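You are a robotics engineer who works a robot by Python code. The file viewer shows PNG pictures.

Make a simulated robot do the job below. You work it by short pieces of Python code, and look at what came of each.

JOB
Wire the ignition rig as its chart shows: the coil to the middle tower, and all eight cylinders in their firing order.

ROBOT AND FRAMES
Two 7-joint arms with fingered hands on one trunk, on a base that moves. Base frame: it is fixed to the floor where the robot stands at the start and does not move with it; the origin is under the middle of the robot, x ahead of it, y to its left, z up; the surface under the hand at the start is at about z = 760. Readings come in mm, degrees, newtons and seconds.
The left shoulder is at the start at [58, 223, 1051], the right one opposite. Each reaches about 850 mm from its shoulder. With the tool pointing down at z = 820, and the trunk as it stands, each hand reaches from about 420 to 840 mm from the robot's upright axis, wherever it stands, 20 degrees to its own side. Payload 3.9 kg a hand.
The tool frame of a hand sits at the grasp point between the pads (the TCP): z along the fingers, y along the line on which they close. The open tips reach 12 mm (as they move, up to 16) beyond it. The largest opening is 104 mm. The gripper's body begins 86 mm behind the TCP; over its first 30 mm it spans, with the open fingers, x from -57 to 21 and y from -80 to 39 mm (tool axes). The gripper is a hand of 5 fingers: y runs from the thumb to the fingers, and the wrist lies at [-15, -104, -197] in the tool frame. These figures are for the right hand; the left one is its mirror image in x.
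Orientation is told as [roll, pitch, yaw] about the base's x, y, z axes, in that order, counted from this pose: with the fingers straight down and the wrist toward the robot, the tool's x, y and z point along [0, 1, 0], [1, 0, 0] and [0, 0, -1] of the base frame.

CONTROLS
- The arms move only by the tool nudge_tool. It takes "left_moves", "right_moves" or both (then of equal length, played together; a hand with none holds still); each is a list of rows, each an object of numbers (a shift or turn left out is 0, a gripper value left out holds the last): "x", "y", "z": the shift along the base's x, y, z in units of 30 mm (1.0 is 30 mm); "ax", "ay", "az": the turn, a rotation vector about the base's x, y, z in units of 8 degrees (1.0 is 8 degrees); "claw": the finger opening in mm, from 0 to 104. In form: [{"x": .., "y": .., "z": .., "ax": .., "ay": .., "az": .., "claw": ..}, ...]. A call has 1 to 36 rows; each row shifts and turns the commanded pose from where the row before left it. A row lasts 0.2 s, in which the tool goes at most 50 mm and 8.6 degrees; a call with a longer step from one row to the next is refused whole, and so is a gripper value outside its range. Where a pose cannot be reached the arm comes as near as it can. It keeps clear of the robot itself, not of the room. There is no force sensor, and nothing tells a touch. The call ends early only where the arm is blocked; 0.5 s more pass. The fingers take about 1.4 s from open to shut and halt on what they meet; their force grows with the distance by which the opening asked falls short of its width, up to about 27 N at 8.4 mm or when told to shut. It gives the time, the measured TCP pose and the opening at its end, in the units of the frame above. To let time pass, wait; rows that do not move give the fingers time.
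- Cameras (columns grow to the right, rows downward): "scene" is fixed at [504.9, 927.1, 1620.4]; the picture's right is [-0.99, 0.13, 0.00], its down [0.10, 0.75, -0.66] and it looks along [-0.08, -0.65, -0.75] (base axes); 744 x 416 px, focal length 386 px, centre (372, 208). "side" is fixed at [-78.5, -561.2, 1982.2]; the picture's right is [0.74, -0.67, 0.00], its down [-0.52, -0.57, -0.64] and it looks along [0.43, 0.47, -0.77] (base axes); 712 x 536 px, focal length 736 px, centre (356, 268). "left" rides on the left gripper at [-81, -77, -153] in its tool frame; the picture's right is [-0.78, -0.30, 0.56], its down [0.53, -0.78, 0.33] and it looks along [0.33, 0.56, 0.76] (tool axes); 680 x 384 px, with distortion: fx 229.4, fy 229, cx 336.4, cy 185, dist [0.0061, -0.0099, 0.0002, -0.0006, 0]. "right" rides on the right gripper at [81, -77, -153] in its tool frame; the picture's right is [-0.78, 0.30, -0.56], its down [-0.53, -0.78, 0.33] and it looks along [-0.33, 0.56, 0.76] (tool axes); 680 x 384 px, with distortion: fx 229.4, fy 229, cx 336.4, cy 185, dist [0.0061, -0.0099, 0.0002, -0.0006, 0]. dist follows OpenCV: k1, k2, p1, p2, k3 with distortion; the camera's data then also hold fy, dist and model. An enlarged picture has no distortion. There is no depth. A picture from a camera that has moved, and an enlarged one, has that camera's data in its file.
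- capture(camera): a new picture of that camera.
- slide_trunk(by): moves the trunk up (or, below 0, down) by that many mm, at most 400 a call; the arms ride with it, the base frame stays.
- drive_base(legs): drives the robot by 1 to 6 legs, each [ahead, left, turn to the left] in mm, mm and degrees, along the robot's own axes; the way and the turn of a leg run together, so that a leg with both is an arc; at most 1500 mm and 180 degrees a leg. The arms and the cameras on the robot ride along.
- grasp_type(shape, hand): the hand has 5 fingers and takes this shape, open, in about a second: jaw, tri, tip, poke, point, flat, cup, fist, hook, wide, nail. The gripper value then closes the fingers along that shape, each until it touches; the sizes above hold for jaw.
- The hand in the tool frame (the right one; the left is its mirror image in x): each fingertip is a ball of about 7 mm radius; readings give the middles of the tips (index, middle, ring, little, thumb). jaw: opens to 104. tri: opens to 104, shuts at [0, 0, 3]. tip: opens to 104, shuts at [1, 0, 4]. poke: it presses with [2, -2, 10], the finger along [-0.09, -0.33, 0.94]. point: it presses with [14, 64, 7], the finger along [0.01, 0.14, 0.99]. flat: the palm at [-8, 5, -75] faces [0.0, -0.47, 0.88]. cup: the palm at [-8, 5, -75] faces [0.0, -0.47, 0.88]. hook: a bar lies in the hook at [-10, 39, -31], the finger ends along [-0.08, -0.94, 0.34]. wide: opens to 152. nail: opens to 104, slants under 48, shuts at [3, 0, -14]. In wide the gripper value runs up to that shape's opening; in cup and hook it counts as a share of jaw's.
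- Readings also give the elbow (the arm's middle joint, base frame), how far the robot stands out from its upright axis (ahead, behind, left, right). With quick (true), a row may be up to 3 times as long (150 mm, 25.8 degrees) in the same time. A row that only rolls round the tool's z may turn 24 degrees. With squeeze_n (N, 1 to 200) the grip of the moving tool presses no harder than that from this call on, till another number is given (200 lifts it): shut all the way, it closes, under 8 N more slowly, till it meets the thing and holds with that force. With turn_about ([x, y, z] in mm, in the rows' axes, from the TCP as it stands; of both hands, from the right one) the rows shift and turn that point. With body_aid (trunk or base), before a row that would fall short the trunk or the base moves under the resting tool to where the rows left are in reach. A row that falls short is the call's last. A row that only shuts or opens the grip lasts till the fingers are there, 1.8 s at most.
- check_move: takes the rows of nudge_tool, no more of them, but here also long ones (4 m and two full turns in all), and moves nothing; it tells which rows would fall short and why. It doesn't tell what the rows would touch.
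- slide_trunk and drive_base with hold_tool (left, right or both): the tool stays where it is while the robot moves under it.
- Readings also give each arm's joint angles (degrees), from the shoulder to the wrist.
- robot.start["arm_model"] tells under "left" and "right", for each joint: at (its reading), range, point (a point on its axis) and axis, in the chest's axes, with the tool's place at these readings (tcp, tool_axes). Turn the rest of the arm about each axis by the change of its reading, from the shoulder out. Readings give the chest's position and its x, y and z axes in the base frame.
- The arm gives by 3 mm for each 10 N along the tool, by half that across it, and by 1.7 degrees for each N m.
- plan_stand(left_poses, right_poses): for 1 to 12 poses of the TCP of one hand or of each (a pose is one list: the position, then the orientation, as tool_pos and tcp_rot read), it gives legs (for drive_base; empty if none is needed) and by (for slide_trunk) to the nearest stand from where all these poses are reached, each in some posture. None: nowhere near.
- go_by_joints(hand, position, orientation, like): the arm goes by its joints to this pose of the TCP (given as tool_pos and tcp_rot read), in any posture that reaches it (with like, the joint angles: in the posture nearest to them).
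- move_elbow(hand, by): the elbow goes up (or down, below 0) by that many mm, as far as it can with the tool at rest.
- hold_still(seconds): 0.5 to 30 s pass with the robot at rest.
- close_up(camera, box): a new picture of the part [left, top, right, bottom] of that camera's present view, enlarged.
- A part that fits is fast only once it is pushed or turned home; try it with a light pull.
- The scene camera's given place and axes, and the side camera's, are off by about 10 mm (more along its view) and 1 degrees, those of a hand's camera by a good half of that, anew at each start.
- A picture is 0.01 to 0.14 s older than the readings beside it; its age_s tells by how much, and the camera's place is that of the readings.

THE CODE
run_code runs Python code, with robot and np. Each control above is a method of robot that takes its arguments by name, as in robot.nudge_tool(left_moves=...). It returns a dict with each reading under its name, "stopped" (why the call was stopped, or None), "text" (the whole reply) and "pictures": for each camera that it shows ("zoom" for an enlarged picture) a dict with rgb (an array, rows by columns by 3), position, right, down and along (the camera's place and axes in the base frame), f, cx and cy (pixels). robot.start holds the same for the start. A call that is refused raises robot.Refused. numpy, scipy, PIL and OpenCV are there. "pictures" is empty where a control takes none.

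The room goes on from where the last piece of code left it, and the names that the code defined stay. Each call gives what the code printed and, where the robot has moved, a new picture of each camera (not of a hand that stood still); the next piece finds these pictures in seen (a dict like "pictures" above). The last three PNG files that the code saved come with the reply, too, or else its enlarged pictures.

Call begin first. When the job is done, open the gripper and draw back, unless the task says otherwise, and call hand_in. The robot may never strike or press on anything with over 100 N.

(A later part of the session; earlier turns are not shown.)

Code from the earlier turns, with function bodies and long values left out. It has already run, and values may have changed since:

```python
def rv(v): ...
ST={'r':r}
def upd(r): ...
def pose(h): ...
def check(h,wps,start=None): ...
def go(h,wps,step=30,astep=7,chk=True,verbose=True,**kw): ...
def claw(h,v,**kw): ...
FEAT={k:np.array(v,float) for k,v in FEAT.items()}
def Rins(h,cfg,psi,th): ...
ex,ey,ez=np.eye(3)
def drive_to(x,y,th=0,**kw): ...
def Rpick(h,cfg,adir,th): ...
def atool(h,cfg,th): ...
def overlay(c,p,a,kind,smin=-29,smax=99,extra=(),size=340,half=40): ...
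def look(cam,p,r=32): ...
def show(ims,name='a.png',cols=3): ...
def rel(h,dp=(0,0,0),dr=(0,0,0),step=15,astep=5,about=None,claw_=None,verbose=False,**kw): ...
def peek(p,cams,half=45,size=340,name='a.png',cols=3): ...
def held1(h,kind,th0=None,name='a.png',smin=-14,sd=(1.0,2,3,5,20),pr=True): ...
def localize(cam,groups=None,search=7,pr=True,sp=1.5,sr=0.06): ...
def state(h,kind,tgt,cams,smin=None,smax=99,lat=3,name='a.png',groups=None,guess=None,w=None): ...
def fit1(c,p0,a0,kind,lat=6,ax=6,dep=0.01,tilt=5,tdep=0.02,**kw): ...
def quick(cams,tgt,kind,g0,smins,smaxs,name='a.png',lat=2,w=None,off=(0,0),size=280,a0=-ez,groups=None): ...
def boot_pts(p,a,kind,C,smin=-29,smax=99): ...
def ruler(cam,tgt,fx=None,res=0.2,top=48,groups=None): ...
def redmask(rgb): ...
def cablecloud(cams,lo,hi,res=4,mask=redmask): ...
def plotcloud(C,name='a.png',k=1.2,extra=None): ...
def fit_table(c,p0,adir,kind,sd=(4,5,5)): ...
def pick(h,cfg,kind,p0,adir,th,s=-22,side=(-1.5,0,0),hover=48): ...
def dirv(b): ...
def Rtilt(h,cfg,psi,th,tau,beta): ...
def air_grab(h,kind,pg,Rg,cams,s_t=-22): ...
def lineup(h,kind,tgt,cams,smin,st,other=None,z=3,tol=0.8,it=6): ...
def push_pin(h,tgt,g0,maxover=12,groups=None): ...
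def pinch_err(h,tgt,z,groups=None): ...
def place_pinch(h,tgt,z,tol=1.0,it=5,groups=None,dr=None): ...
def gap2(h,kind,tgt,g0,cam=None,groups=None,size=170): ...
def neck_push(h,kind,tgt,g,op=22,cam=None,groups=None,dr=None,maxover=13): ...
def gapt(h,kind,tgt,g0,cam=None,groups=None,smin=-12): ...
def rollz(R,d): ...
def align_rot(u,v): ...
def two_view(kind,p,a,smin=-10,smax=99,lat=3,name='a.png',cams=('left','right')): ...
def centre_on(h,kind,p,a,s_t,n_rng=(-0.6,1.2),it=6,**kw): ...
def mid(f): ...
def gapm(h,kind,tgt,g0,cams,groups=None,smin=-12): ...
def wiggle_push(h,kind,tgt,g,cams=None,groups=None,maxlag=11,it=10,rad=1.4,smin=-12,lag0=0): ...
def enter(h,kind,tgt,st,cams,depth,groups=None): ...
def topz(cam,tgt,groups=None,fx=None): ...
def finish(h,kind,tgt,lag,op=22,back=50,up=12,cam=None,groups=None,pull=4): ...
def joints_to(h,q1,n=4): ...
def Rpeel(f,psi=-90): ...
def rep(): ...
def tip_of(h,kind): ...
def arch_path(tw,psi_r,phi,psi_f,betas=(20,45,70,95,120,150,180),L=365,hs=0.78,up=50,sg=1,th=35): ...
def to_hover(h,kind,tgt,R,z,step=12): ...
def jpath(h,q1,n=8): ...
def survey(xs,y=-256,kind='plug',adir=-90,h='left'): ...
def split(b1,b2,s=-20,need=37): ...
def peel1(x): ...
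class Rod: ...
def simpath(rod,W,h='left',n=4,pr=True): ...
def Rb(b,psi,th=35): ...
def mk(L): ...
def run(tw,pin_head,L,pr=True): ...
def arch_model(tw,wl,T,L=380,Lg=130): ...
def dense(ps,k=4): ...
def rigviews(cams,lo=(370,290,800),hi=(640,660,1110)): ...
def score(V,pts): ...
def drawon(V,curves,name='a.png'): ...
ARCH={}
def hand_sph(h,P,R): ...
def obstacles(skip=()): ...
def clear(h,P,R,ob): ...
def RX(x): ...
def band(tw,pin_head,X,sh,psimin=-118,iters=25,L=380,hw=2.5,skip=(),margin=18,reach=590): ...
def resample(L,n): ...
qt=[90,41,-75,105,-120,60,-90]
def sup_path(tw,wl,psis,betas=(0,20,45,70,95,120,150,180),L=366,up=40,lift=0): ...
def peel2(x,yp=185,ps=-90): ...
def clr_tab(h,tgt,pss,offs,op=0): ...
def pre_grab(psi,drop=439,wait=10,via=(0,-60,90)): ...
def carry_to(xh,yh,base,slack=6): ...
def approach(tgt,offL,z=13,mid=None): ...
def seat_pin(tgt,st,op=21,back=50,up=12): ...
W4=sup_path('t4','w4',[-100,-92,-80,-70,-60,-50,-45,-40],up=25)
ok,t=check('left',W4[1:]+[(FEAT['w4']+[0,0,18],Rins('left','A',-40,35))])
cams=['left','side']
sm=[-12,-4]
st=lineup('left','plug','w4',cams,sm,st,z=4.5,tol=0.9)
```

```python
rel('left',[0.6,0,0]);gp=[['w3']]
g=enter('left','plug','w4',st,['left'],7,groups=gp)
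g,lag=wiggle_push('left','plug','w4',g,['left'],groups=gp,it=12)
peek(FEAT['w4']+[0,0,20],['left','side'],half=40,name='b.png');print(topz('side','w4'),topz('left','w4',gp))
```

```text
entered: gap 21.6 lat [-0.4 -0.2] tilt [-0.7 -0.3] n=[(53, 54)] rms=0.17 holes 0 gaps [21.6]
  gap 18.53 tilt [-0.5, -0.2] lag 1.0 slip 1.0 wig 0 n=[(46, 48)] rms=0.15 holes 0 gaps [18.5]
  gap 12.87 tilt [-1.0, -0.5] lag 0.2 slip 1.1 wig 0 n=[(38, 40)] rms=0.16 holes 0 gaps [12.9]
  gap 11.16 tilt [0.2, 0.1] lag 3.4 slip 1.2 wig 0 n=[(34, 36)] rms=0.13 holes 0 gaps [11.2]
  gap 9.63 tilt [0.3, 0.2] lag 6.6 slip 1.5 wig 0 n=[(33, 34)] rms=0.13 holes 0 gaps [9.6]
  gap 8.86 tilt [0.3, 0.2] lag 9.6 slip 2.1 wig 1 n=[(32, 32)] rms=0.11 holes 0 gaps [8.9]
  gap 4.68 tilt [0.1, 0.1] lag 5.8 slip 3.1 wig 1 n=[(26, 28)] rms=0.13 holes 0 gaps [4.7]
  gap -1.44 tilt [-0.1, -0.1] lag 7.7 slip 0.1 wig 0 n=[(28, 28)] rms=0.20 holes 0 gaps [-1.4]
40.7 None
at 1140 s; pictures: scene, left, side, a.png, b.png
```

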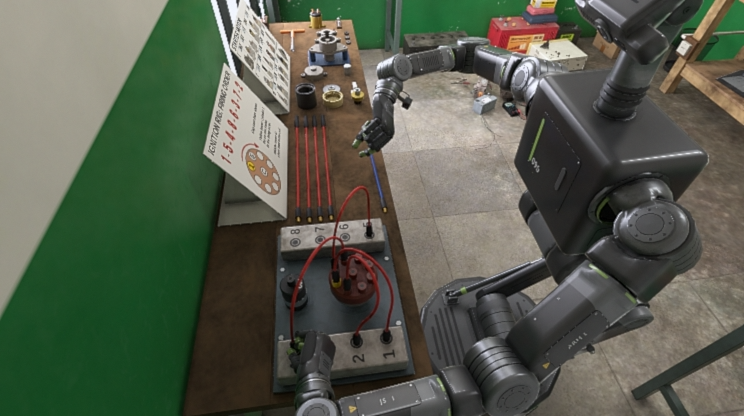

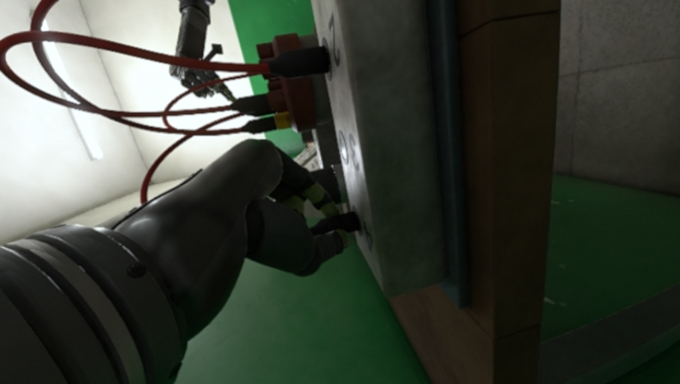

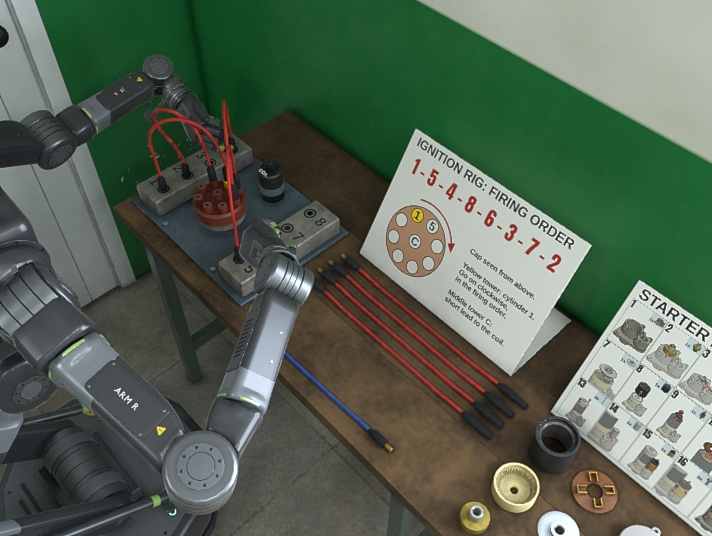

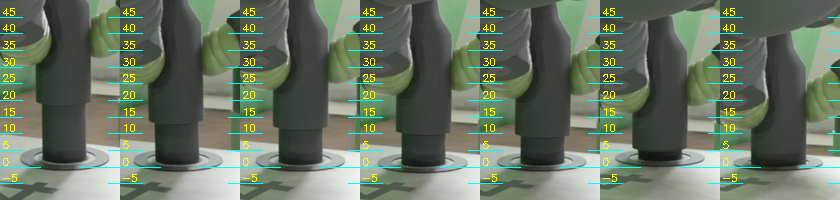

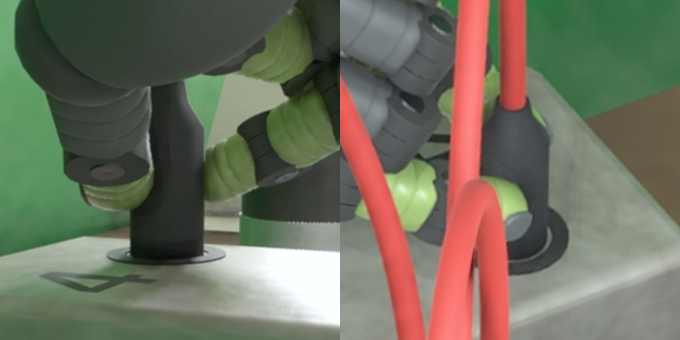

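```python
_=finish('left','plug','w4',lag,op=25,cam='side',back=40)
RL=pose('left')[1];go('left',[([585,660,900],RL),([560,680,1000],RL),([520,660,1150],RL)],step=22)
rep();print([(k,topz('side',k),topz('scene',k)) for k in('w4','t4')])
V=rigviews(['scene','side'])
sc=[(score(V,dense(arch_model('t4','w4',T).ps)),T) for T in range(-150,151,30)];print(sorted(sc)[:3]);ARCH['4']=arch_model('t4','w4',min(sc)[1]).ps;drawon(V,ARCH.values(),'b.png')
```

```text
pressed top 40.5 [604.2 602.6 835.5]
  pulled top 41.1 [604.9 602.7 836.8]
  free top 41.2
left at [ 521.1  660.1 1150.8] [  55.9   -2.6 -129.9] err [1.1 0.1 0.8] [-0.   0.1  0.1] q [68.1, 40.7, -13.9, 77.0, -70.0, 101.1, 69.9] elb [250.9, 841.6, 1059.4]
t 1149.0 base [-17.7, 414.5, -0.6] chest [-29.4, 412.5, 1152.6] [-267.0, 124.0]
  left [521.1, 660.1, 1150.8] [55.9, -2.6, -129.9] op 27.3 q [68.1, 40.7, -13.9, 77.0, -70.0, 101.1, 69.9] elb [250.9, 841.6, 1059.4]
  right [421.9, 170.6, 979.3] [-54.8, 0.0, 109.8] op 20.8 q [18.9, 72.9, -14.2, 119.7, 113.9, -47.3, -109.3] elb [49.5, -123.5, 1059.7]
[('w4', 41.2, 42.3), ('t4', 41.5, 29.6)]
[(np.float32(0.40112156), 0), (np.float32(0.46820927), 30), (np.float32(0.82719845), 60)]
at 1149 s; pictures: scene, left, side, a.png, b.png
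```

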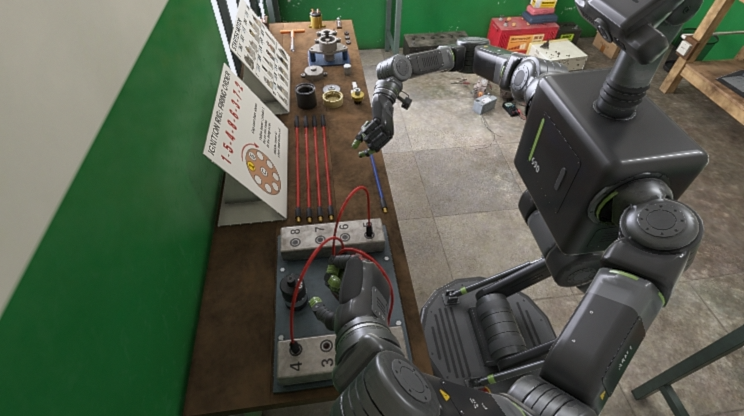

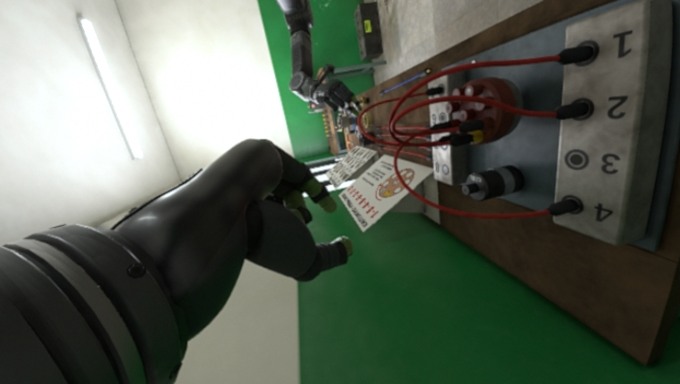

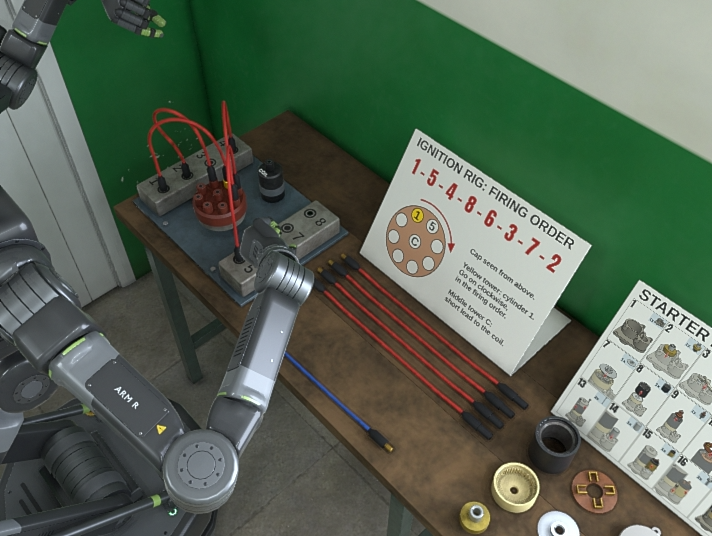

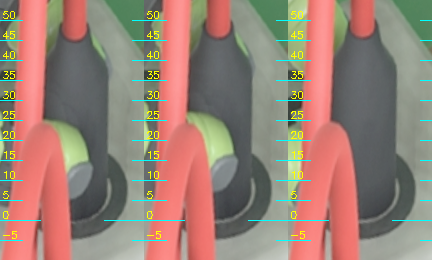

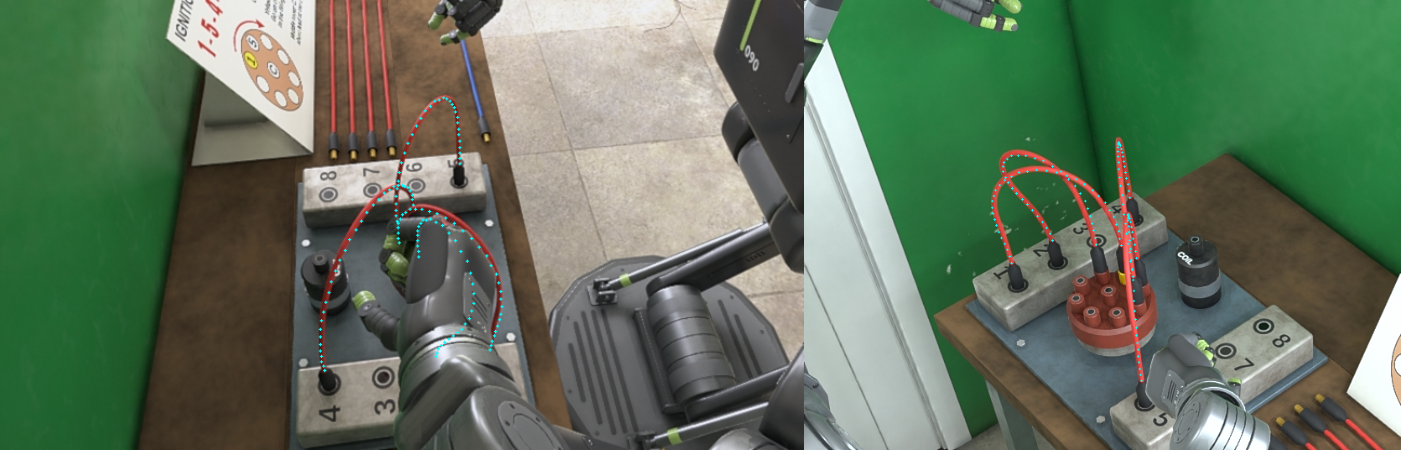

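```python
ob=obstacles()
clr_tab('left','tC',(-20,-10,0,10,20),[(0,0,22),(0,0,48),(-20,0,55),(-40,0,55),(-70,0,55),(-100,0,55)])
clr_tab('right','coil',(50,60,70,80,90),[(0,0,22),(0,0,48),(0,0,90),(0,-40,48)])
go('left',[([420,660,1170],Rins('left','A',0,35))],step=25)
go('right',[([430,130,1130],pose('right')[1])],step=30)
drive_to(-140,130);rep()
jpath('right',qt,6)
```

```text
-20 [(-10, 16), (-7, 16), (13, 16), (32, 16), (49, 1), (64, 1)]
-10 [(9, 1), (11, 1), (26, 1), (42, 1), (50, 1), (66, 1)]
0 [(10, 0), (11, 1), (27, 1), (44, 1), (51, 1), (67, 1)]
10 [(9, 0), (11, 0), (26, 0), (42, 0), (50, 0), (66, 0)]
20 [(5, 2), (10, 2), (24, 0), (40, 0), (49, 0), (64, 0)]
50 [(11, 4), (13, 4), (17, 4), (35, 5)]
60 [(16, 0), (22, 4), (26, 4), (43, 3)]
70 [(16, 0), (33, 3), (36, 4), (48, 0)]
80 [(16, 0), (40, 0), (43, 3), (49, 0)]
90 [(16, 0), (40, 0), (51, 3), (51, 0)]
left at [ 420.6  658.  1168.9] [ 55.3   0.  -90.2] err [ 0.6 -2.  -1.1] [-0.  -0.3 -0.2] q [52.4, 59.9, -4.0, 126.9, -90.1, 78.7, 123.5] elb [155.0, 920.1, 1056.4]
right at [ 433.   128.9 1130.4] [-54.8   0.  109.8] err [ 3.  -1.1  0.4] [0. 0. 0.] q [48.3, 71.8, -14.3, 110.2, 120.1, -69.6, -96.7] elb [95.4, -122.1, 1086.5]
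base [-138.8, 128.5, -0.7] L [293.6, 373.6, 1169.8] R [306.2, -155.6, 1131.7] out [472.0, 387.0, 582.0, 611.0] t 1155.8
t 1155.8 base [-138.8, 128.5, -0.7] chest [-155.2, 125.6, 1153.0] [-267.0, 125.0]
  left [293.6, 373.6, 1169.8] [55.6, 0.3, -90.2] op 27.3 q [52.0, 60.1, -3.5, 126.8, -89.8, 78.7, 123.2] elb [27.4, 633.0, 1055.9]
  right [306.2, -155.6, 1131.7] [-55.2, -0.2, 109.9] op 20.8 q [48.8, 71.5, -14.6, 110.4, 119.7, -69.6, -96.2] elb [-27.9, -403.8, 1087.4]
0.0 [ 49.  72. -15. 110. 120. -70. -96.] [ 305. -156. 1134.] elb [ -31. -408. 1087.] wr [ 196. -306. 1259.] cam [ 169. -286. 1155.]
0.17 [ 56.  66. -25. 110.  80. -48. -95.] [ 427. -208. 1177.] elb [  -1. -396. 1079.] wr [ 224. -276. 1242.] cam [ 257. -282. 1138.]
0.33 [ 63.  61. -35. 109.  40. -26. -94.] [ 462. -199. 1283.] elb [  30. -382. 1078.] wr [ 248. -237. 1230.] cam [ 330. -279. 1172.]
0.5 [ 69.  56. -45. 108.  -0.  -5. -93.] [ 419.  -93. 1354.] elb [  61. -365. 1084.] wr [ 267. -192. 1223.] cam [ 365. -237. 1243.]
0.67 [ 76.  51. -55. 107. -40.  17. -92.] [ 357.   48. 1305.] elb [  90. -345. 1097.] wr [ 281. -144. 1218.] cam [ 357. -141. 1297.]
0.83 [ 83.  46. -65. 106. -80.  38. -91.] [ 349.  115. 1166.] elb [ 116. -324. 1116.] wr [ 288.  -95. 1215.] cam [ 333.  -29. 1289.]
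1.0 [  90.   41.  -75.  105. -120.   60.  -90.] [ 418.   66. 1068.] elb [ 138. -301. 1140.] wr [ 289.  -48. 1211.] cam [ 332.   49. 1236.]
at 1156 s; pictures: scene, right, left, side
```

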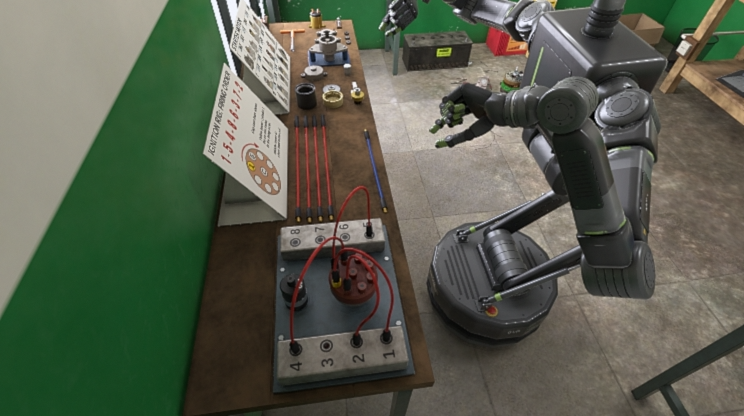

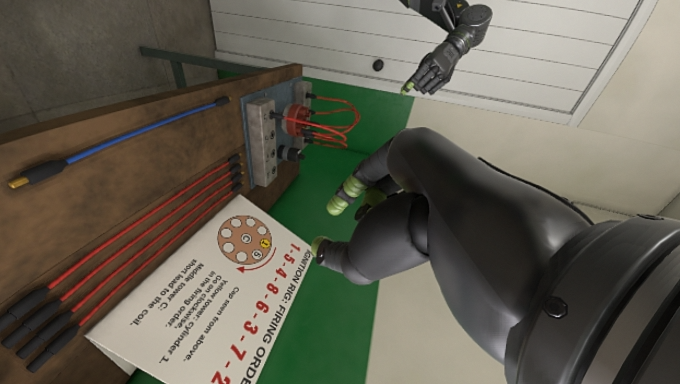

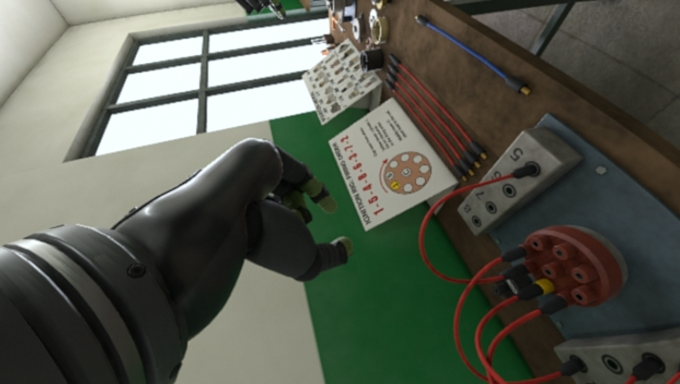

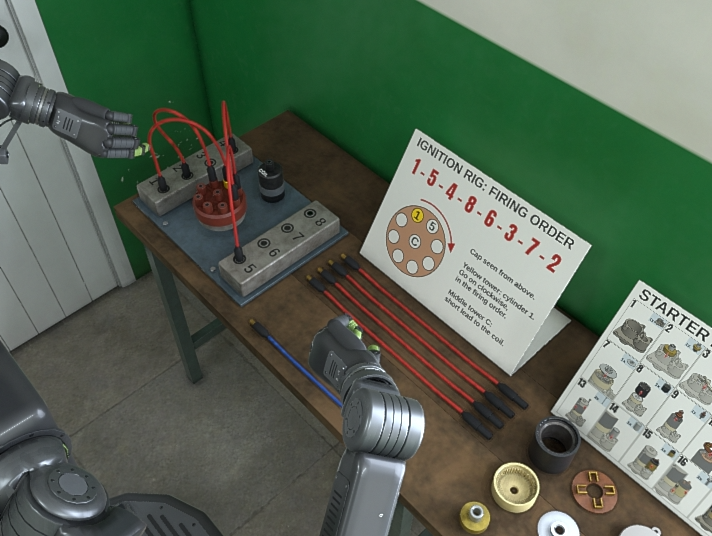

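```python
joints_to('right',qt,6)
def RbR(b,psi,th=35): return rv(b*np.array([np.cos(np.radians(psi)),np.sin(np.radians(psi)),0]))@Rins('right','B',psi,-th)
def RpeelR(f,psi=90): return rv([0,0,psi-90])@rv([f,0,0])@Rpick('right','A',90,35)
print(np.abs(RpeelR(90,70)-RbR(0,70)).max(),np.abs(RbR(180,70)-Rins('right','A',70,35)).max())
def blue_path(psis,betas=(0,20,45,70,95,120,150,180),L=264,up=25):
    T=FEAT['tC']+[0,0,41];u=np.array([1.,0,0]);hs=140/(2*L/np.pi);W=[]
    for b,ps in zip(betas,psis):
        br=np.radians(max(b,0.01));R=RbR(b,ps);a=R@atool('right','A',35)
        W.append((T+u*hs*L/br*(1-np.cos(br))+ez*(L/br*np.sin(br)+(up+15)*(b/180)**2)+18.5*a,R))
    return W
WB=blue_path([95,92,88,84,80,76,72,70]);WBe=WB+[(FEAT['coil']+[0,0,20],Rins('right','A',70,35))]
rod=Rod(FEAT['tC']+[0,0,41],95,L=276);o=simpath(rod,WBe,'right');print('clear',[round(clear('right',P,R,obstacles()).min()) for P,R in WBe]);print(rod.ps[::2].round().tolist())
RpR=Rpick('right','A',90,35)
for bs in[(-15,415),(-15,340),(0,280)]:
    off=np.array([-138.8-bs[0],128.5-bs[1],0])
    seq=[([355,173,900],RpR),([355,173,772],RpR),([355,140,880],RpeelR(35)),([355,90,940],RpeelR(65)),([355,30,990],RpeelR(90)),([355,150,1200],RpeelR(90,95))]+[(P+off,R) for P,R in WBe]
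    print(bs,check('right',seq)[1][:200])
```

```text
0.17 [427.8, -206.0, 1178.5] [-83.9, 16.9, 83.8] [56.0, 68.3, -25.6, 109.5, 81.7, -46.4, -95.9] [-5.0, -394.3, 1087.2] 1157.3
0.33 [465.0, -193.3, 1279.8] [-126.3, 24.7, 60.4] [68.6, 64.6, -43.1, 108.8, 35.0, -24.0, -85.6] [24.1, -387.8, 1100.4] 1159.5
0.5 [422.9, -87.1, 1350.0] [-174.9, 25.9, 43.5] [68.8, 56.3, -43.7, 108.1, 5.9, -4.8, -99.1] [62.7, -356.7, 1083.6] 1160.9
0.67 [359.4, 53.7, 1299.8] [133.7, 26.0, 28.3] [75.9, 51.4, -54.7, 107.2, -39.1, 16.6, -93.0] [94.3, -341.5, 1094.8] 1162.6
0.83 [354.0, 120.7, 1160.2] [81.0, 19.5, 8.7] [96.4, 48.9, -81.9, 106.2, -69.7, 29.0, -95.2] [112.2, -330.4, 1158.7] 1164.1
1.0 [423.7, 70.6, 1061.2] [37.9, -1.8, -9.4] [89.2, 41.2, -74.3, 105.2, -120.4, 60.1, -90.2] [140.1, -297.3, 1133.6] 1166.0
3.3306690738754696e-16 1.2246467991473532e-16
[ 515.  461. 1187.] hinge 7.1 M [0.1 7.9 0.2] T -3 F [ 53.   1. 338.] mid [ 450.  460. 1046.] wr [ 380.  304. 1105.]
[ 566.  460. 1164.] hinge 0.1 M [0.1 5.5 0.3] T -6 F [ 95.   1. 223.] mid [ 465.  462. 1047.] wr [ 399.  313. 1149.]
[ 607.  459. 1126.] hinge -0.2 M [-0.2  3.1  0.3] T -6 F [120.  -1. 147.] mid [ 477.  466. 1046.] wr [ 438.  323. 1181.]
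[ 633.  458. 1079.] hinge -0.6 M [-0.6  0.9  0.1] T -3 F [136.  -5.  89.] mid [ 489.  470. 1044.] wr [ 493.  327. 1193.]
[ 644.  457. 1028.] hinge -1.2 M [-1.2 -1.1 -0.2] T 3 F [144. -10.  37.] mid [ 501.  472. 1040.] wr [ 552.  322. 1181.]
[637. 458. 973.] hinge -1.7 M [-1.7 -3.1 -0.6] T 11 F [143. -14. -18.] mid [ 514.  470. 1034.] wr [ 615.  304. 1133.]
[611. 461. 932.] hinge -1.8 M [-1.8 -4.6 -0.8] T 15 F [137. -11. -68.] mid [ 524.  462. 1028.] wr [ 657.  282. 1058.]
[612. 461. 890.] hinge -1.4 M [-0.4  0.3 -0.7] T 15 F [150. -11. -63.] mid [ 542.  461. 1011.] wr [ 657.  282. 1015.]
clear [37, 53, 55, 50, 46, 38, 36, 33, 14]
[[471.0, 461.0, 911.0], [474.0, 461.0, 945.0], [485.0, 461.0, 977.0], [509.0, 461.0, 1002.0], [542.0, 461.0, 1011.0], [575.0, 461.0, 1000.0], [598.0, 461.0, 975.0], [609.0, 461.0, 943.0], [612.0, 461.0, 908.0]]
(-15, 415) right hand would fall short: row 16, 17 (row 16: joint 4 at its end (1 is at the shoulder); short by 30.0 mm and 19.0 degrees; the last pose is in reach with the trunk moved by -200.0 mm; with body_ai
(-15, 340) right hand would fall short: row 16, 17 (row 16: the arm is stretched; short by 48.0 mm and 31.0 degrees; the last pose is in reach with the trunk moved by -250.0 mm; with body_aid the robot looks for
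(0, 280) right hand would fall short: row 15, 16, 17 (row 15: joint 7 at its end (1 is at the shoulder); short by 7.0 mm and 4.0 degrees; the last pose is in reach with the trunk moved by -250.0 mm; with body_
at 1166 s; pictures: scene, right, left, side
```

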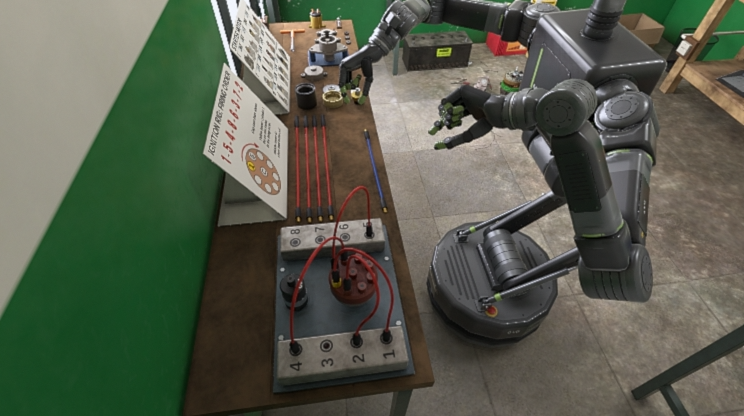

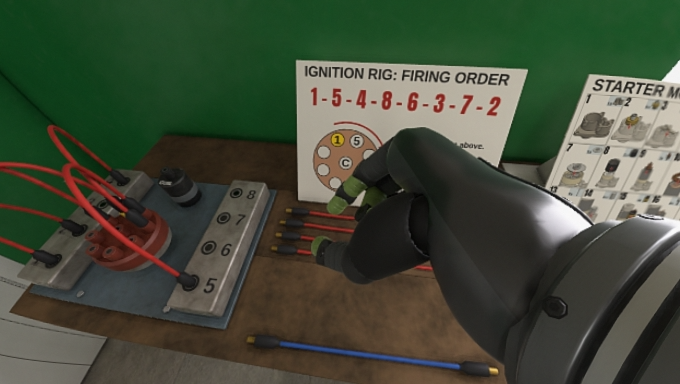

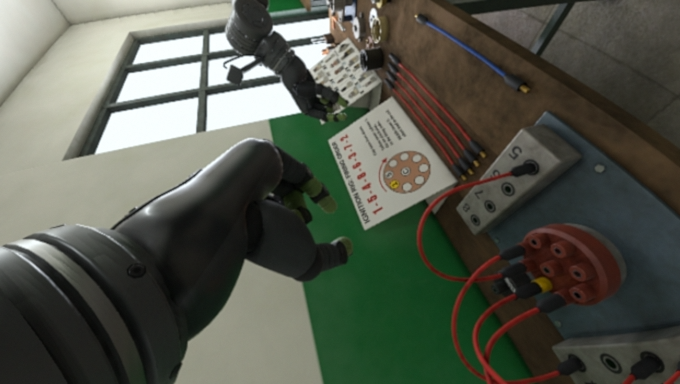

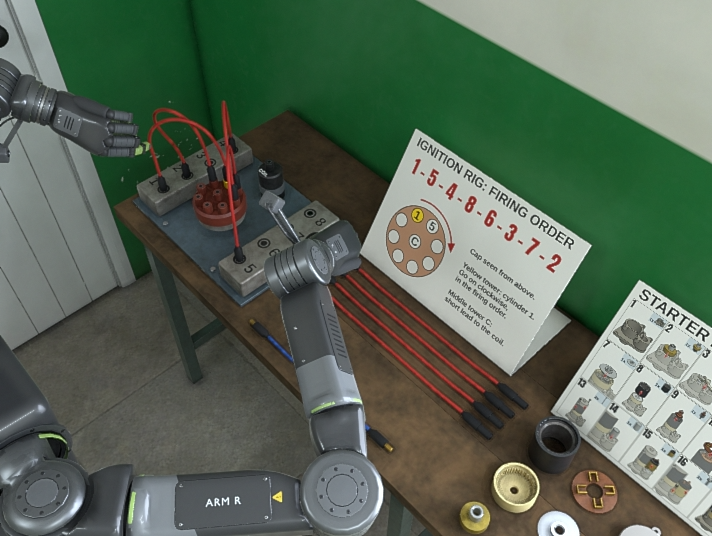

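```python
WB=blue_path([95,90,82,74,66,60,57,55]);WBe=WB+[(FEAT['coil']+[0,0,12],Rins('right','A',55,35))]
rod=Rod(FEAT['tC']+[0,0,41],105,L=276);o=simpath(rod,WBe,'right',pr=False);print([round(float(v[0]),1) for v in o],o[-1][2],'clear',[round(clear('right',P,R,obstacles()).min()) for P,R in WBe])
for bs,tr in[((-15,415),0),((-15,415),100),((-15,380),100),((-15,380),160)]:
    off=np.array([-138.8-bs[0]-0.3*tr,128.5-bs[1],tr])
    seq=[([355,173,900],RpR),([355,173,772],RpR),([355,140,880],RpeelR(35)),([355,90,940],RpeelR(65)),([355,30,990],RpeelR(90)),([355,150,1200],RpeelR(90,95))]+[(P+off,R) for P,R in WBe]
    print(bs,tr,check('right',seq)[1][:160].split('\n')[0])
P0=np.array([355,195,768.5]);go('right',[([355,173,900],RpR),([352,173,835],RpR)],step=25);claw('right',22);upd(robot.hold_still(seconds=0.5))
c=look('right',P0,40);p,a,info=fit_table(c,P0,90,'pin');print(p,a,info);show([overlay(c,p,a,'pin',half=45,size=300)])
```

```text
[5.7, 0.5, -0.5, -1.8, -3.1, -3.5, -3.4, -2.0] 19.59726245857501 clear [37, 53, 54, 50, 36, 25, 21, 17, 8]
(-15, 415) 0 every row is in reach
(-15, 415) 100 every row is in reach
(-15, 380) 100 every row is in reach
(-15, 380) 160 every row is in reach
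right at [351.2 172.3 834.2] [34.7  0.3  0.3] err [-0.8 -0.7 -0.8] [-0.3  0.3  0.3] q [66.1, 29.3, -85.9, 104.1, -151.1, 50.1, -79.9] elb [144.6, -239.3, 1015.9]
[354.  196.  767.7] [-0.  1. -0.] n=[(59, 80)] rms=0.16 x=[-0.3 -0.   1.  -2.1 -2.6]
at 1170 s; pictures: scene, right, side, a.png
```

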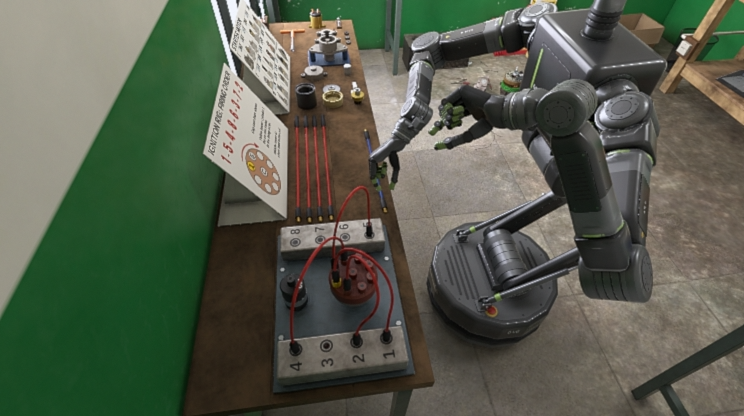

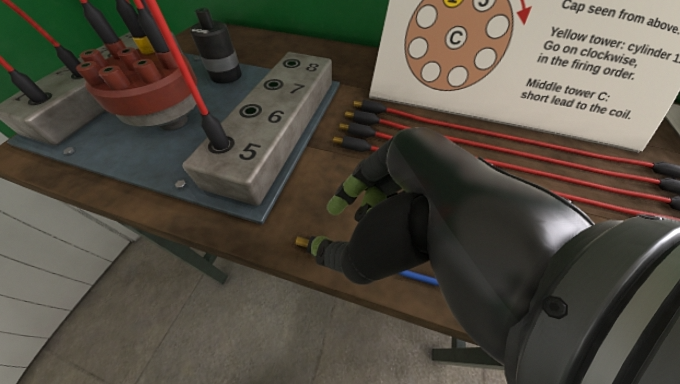

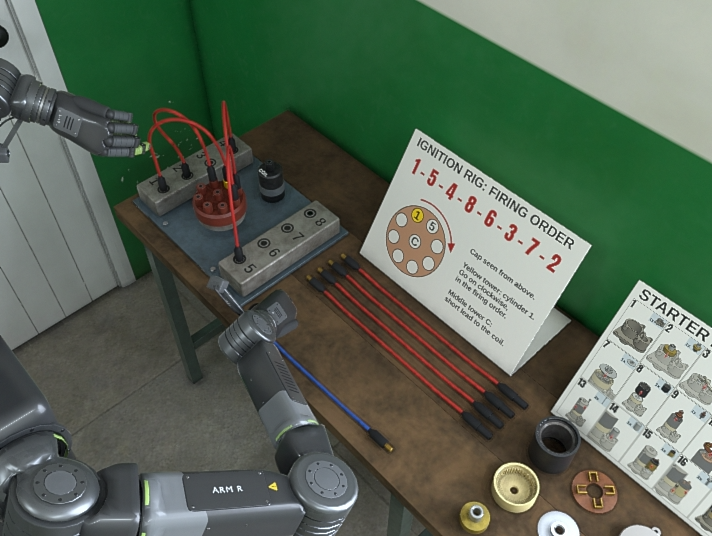

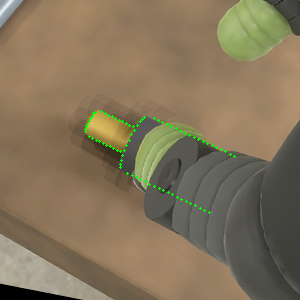

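```python
pick('right','A','pin',[354,196],91,35,side=(0,0,0),hover=55)
ft=np.array(ST['r']['right_fingertips']);gapf=np.linalg.norm(ft[0]-ft[4]);print('tips',gapf,ST['r']['right_joint angles'],ST['r']['right_elbow'])
if 22<gapf<30:
    go('right',[([355,155,820],RpeelR(5)),([356,120,870],RpeelR(35)),([357,70,915],RpeelR(65)),([358,10,960],RpeelR(90))],step=12,astep=5)
    held1('right','pin',sd=(2,3,3,4,8),name='b.png')
```

```text
boot [354.3 197.3 767. ] [ 0.6 99.7 -8.2] n=[(60, 78)] rms=0.16 x=[-0.1 -0.   1.4  1.4 -4.7]
 z err 0.2
closed 10.4
  t 1178.4 op 12.1 n=[(57, 58)] rms=0.13 right in tool: shoulder [16.4 -1.5 19. ] th 36.3 ay -1.7 grip s -22.5 axis pt [-1.7 -0.9  5.7]
tips 26.53488270183232 [62.8, 28.5, -86.3, 100.5, -154.6, 46.8, -79.5] [141.9, -236.0, 1002.5]
right at [360.3  11.6 958.8] [124.9   0.3   0.2] err [ 2.3  1.6 -1.2] [-0.1  0.3  0.2] q [42.7, 45.1, -74.1, 85.7, -130.5, -50.5, -60.5] elb [42.7, -313.5, 965.1]
  t 1183.8 op 12.4 n=[(56, 58)] rms=0.11 right in tool: shoulder [17.8 -0.4 16.1] th 36.9 ay 0.2 grip s -21.8 axis pt [ 0.4 -0.5  3. ]
at 1184 s; pictures: scene, right, side, a.png, b.png
```

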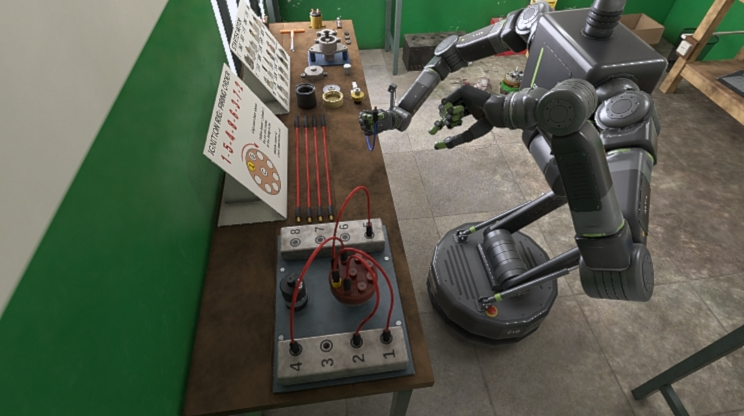

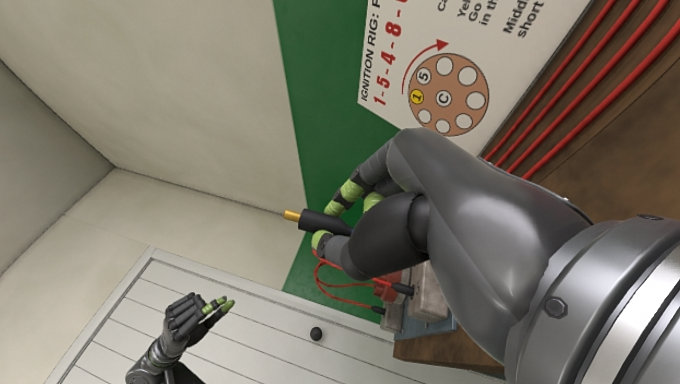

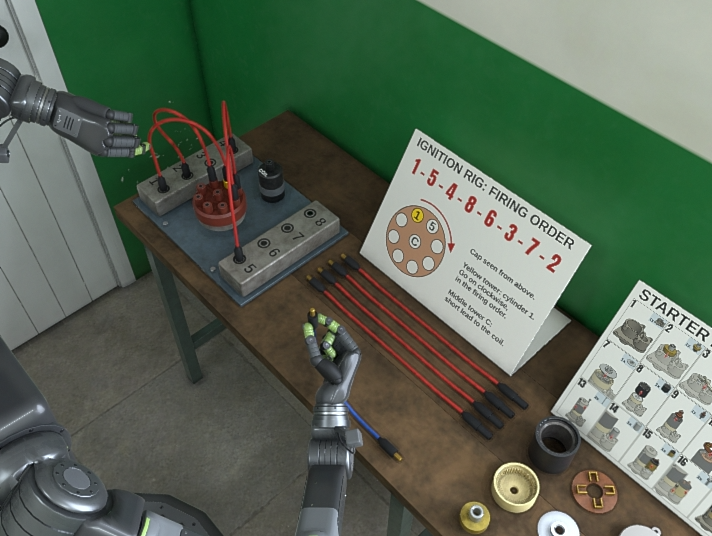

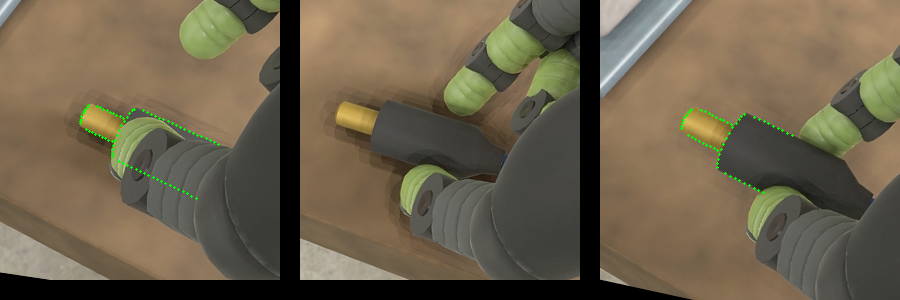

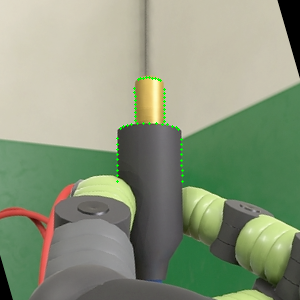

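```python
drive_to(-135,-70,hold_tool='right');rep()
R9=RpeelR(90,95)
go('right',[([360,-60,1020],R9),([360,-120,1070],R9)],step=14)
go('right',[([361,-160,1112],R9),([362,-168,1150],R9)],step=6)
go('right',[([365,-160,1240],RpeelR(90,100))],step=10,astep=2)
Rg=Rins('left','A',0,35);pg=pose('right')[0]-[0,0,335]
go('left',[(pg+[-70,200,120],Rg),(pg+[-80,60,60],Rg),(pg+[-65,0,24],Rg)],step=25);claw('left',30);upd(robot.hold_still(seconds=8))
peek(pg,['left','scene','side'],half=60,name='c.png')
```

```text
base [-133.9, -66.3, -0.3] L [300.3, 182.3, 1167.1] R [360.5, 16.2, 958.6] out [540.0, 386.0, 588.0, 385.0] t 1188.4
t 1188.4 base [-133.9, -66.3, -0.3] chest [-148.6, -65.4, 1152.2] [-267.0, 125.0]
  left [300.3, 182.3, 1167.1] [55.4, -0.1, -90.0] op 27.3 q [52.6, 59.9, -4.1, 126.9, -90.1, 78.8, 123.6] elb [35.6, 436.9, 1055.6]
  right [360.5, 16.2, 958.6] [124.9, 0.3, 0.3] op 12.3 q [39.7, 18.7, -70.1, 80.7, -126.2, -37.5, -81.4] elb [82.5, -377.4, 898.8]
right at [ 360.4 -120.8 1071.7] [124.8   0.    5.1] err [ 0.4 -0.8  1.7] [-0.2 -0.   0.1] q [48.9, 44.7, -68.0, 101.4, -123.4, -32.2, -65.4] elb [68.7, -509.2, 979.7]
right at [ 363.2 -166.5 1145.3] [124.9   0.    5.1] err [ 1.2  1.5 -4.7] [-0.1 -0.   0.1] q [55.1, 53.4, -64.4, 107.7, -120.2, -26.9, -58.5] elb [60.9, -544.7, 1025.5]
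right at [ 363.8 -160.4 1242.2] [125.2   0.3   9.6] err [-1.2 -0.4  2.2] [ 0.1  0.3 -0.4] q [68.8, 54.1, -64.4, 109.1, -119.8, -18.9, -46.7] elb [79.4, -544.9, 1069.8]
NOT OK left hand would fall short: row 3 (row 3: joint 5, 7 at its end (1 is at the shoulder); short by 25.0 mm and 1.0 degrees; another posture of the arm reaches the last pose; with body_aid the robot looks for a place from which the rows are in reach)
left fingertips at the last pose, as now bent (base frame): [[301.0, -181.0, 930.0], [264.0, -157.0, 967.0], [267.0, -154.0, 985.0], [268.0, -153.0, 998.0], [301.0, -141.0, 931.0]]
Traceback (most recent call last):
  File "code159", line 7, in <module>
    go('left',[(pg+[-70,200,120],Rg),(pg+[-80,60,60],Rg),(pg+[-65,0,24],Rg)],step=25);claw('left',30);upd(robot.hold_still(seconds=8))
    ~~^^^^^^^^^^^^^^^^^^^^^^^^^^^^^^^^^^^^^^^^^^^^^^^^^^^^^^^^^^^^^^^^^^^^^^^^^^^^^^^
  File "code8", line 22, in go
    print('NOT OK',t);raise RuntimeError('unreachable')
                      ^^^^^^^^^^^^^^^^^^^^^^^^^^^^^^^^^
RuntimeError: unreachable
at 1198 s; pictures: scene, right, left, side
```

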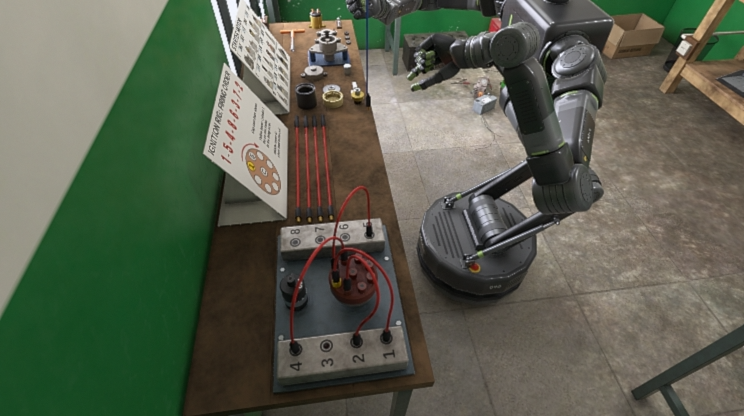

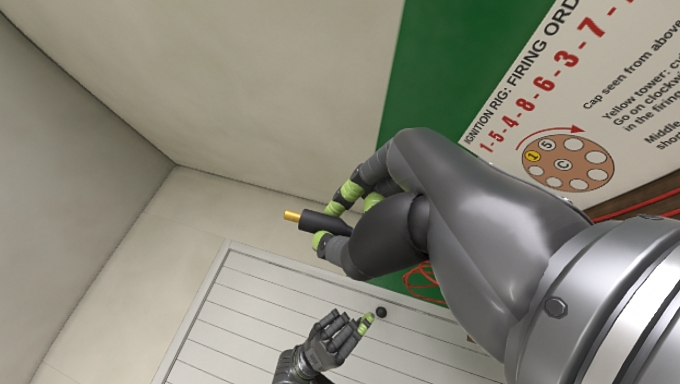

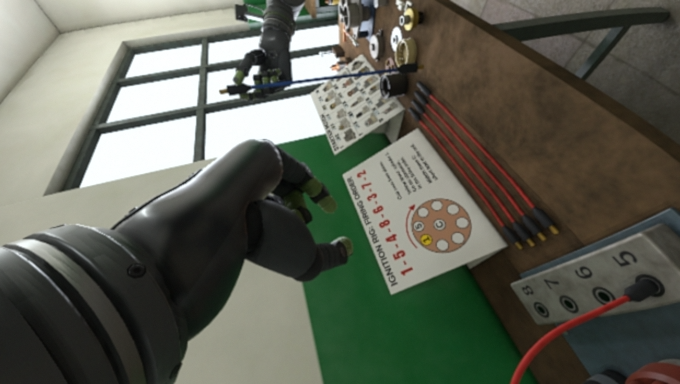

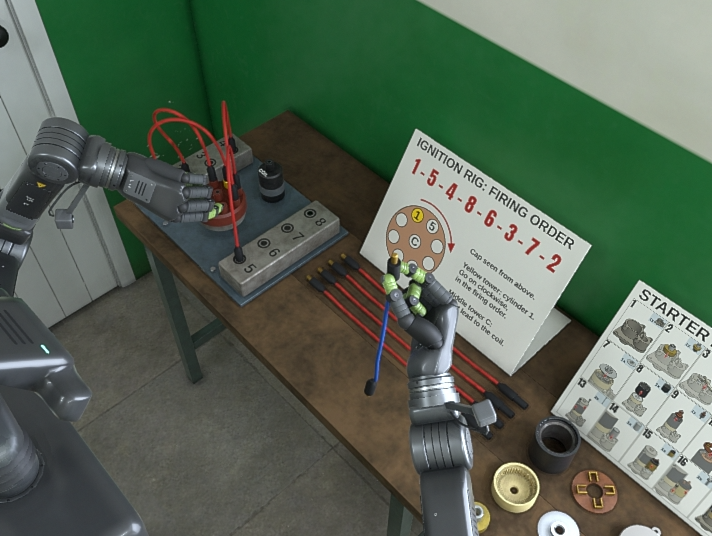

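```python
pg=np.array([385,-20,907.])
print(check('left',[(pg+[-80,120,100],Rg),(pg+[-65,0,24],Rg),(pg+[0,0,24],Rg),(pg+[-60,0,24],Rg),(pg+[20,0,-20],Rg)])[1][:200])
print(check('right',[(pg+[0,0,335],RpeelR(90,100)),(pg+[-60,0,335],RpeelR(90,100)),(pg+[20,0,290],RpeelR(90,100))])[1][:200])
go('right',[(pg+[0,0,335],RpeelR(90,100))],step=8)
pg=pose('right')[0]-[0,0,335]
go('left',[(pg+[-80,120,100],Rg),(pg+[-65,0,24],Rg)],step=25);claw('left',30);upd(robot.hold_still(seconds=10))
peek(pg,['left','scene','side'],half=60,name='c.png')
```

```text
every row is in reach
left fingertips at the last pose, as now bent (base frame): [[408.0, -41.0, 886.0], [370.0, -17.0, 923.0], [373.0, -14.0, 941.0], [374.0, -13.0, 953.0], [407.0, -1.0, 887.0]]
every row is in reach
right fingertips at the last pose, as now bent (base frame): [[416.0, -16.0, 1201.0], [411.0, -64.0, 1157.0], [408.0, -60.0, 1140.0], [406.0, -57.0, 1127.0], [389.0, -21.0, 1200.
right at [ 385.3  -20.6 1241. ] [124.9  -0.4  10.1] err [ 0.3 -0.6 -1. ] [-0.  -0.4  0.1] q [58.9, 24.2, -49.1, 101.0, -117.8, -0.3, -69.0] elb [149.4, -409.8, 988.1]
left at [320.  -21.1 931.6] [ 54.8   0.  -90. ] err [-0.3 -0.5  1.6] [0.  0.2 0. ] q [28.1, 27.4, -36.2, 131.0, -150.9, 66.4, 128.9] elb [34.7, 294.6, 887.3]
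at 1222 s; pictures: scene, right, left, side, c.png
```

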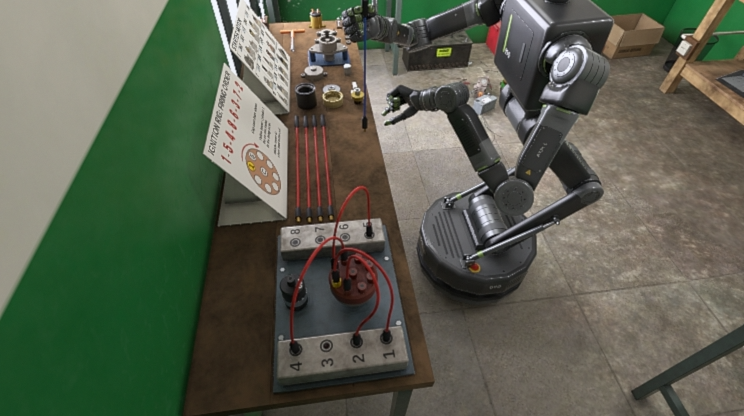

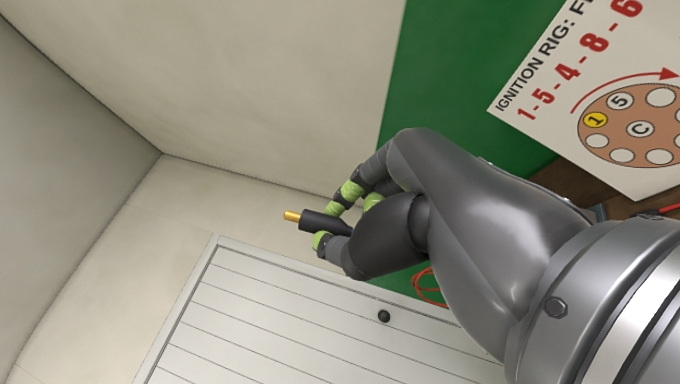

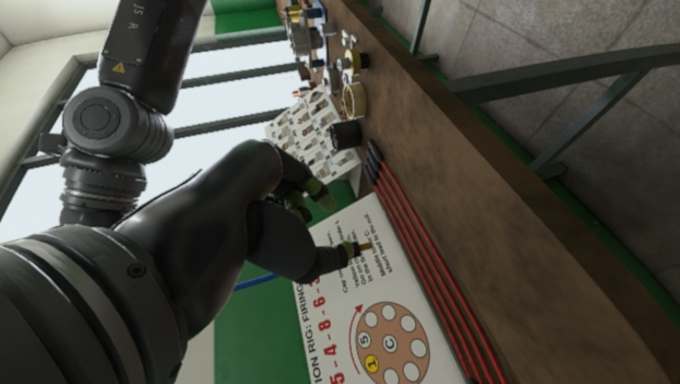

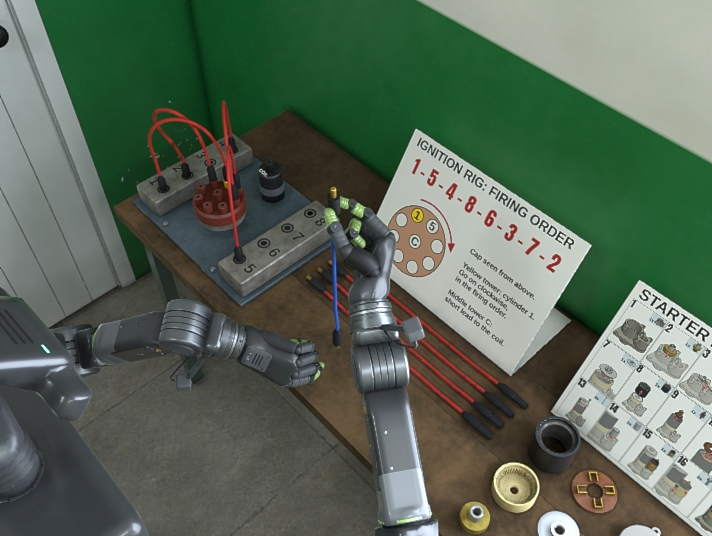

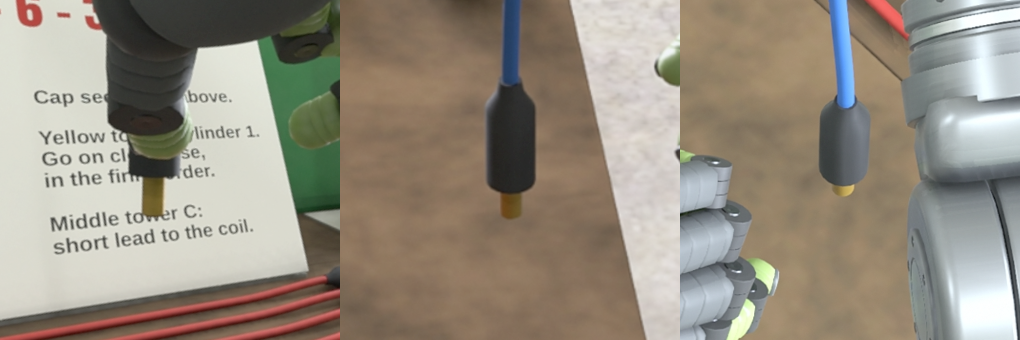

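```python
air_grab('left','pin',pg+[0,3,0],Rg,['scene','side']);rep()
ft=np.array(ST['r']['left_fingertips']);gapf=np.linalg.norm(ft[0]-ft[4]);print('tips',gapf)
```

```text
boot [385.3 -17.  904.9] axis% [  0.7   3.4 -99.9] miss [(-0.0, -0.0), (-0.0, 0.0)] ang [-0.0, -0.0] ['n=[(74, 74)] rms=0.31', 'n=[(62, 62)] rms=0.06']
  air [  2.6  -1.9 -23. ] n=[(64, 68)] rms=0.22
  air [  2.4  -0.2 -21.7] n=[(63, 68)] rms=0.22
  air [  1.4   0.8 -22.6] n=[(66, 68)] rms=0.23
  air [  1.4   0.7 -22.5] n=[(66, 68)] rms=0.22
20 20.1; 16.5 15.7; 0 12.8; 
  t 1233.5 op 12.8 n=[(57, 60)] rms=0.21 left in tool: shoulder [-16.6  -2.2  18.2] th 34.9 ay -7.5 grip s -22.1 axis pt [1.4 0.7 5.6]
t 1233.5 base [-134.0, -66.2, -0.3] chest [-147.0, -66.8, 1151.5] [-267.0, 125.0]
  left [384.1, -16.1, 929.4] [55.2, -0.2, -90.0] op 12.8 q [34.4, 26.3, -35.4, 118.6, -144.5, 60.9, 123.0] elb [61.9, 289.3, 903.7]
  right [384.9, -21.5, 1243.0] [125.0, -0.4, 10.1] op 12.3 q [58.9, 24.1, -48.9, 101.1, -117.8, -0.1, -69.0] elb [146.7, -413.7, 989.4]
tips 24.647515087732476
at 1234 s; pictures: scene, left, side, b.png, a.png
```

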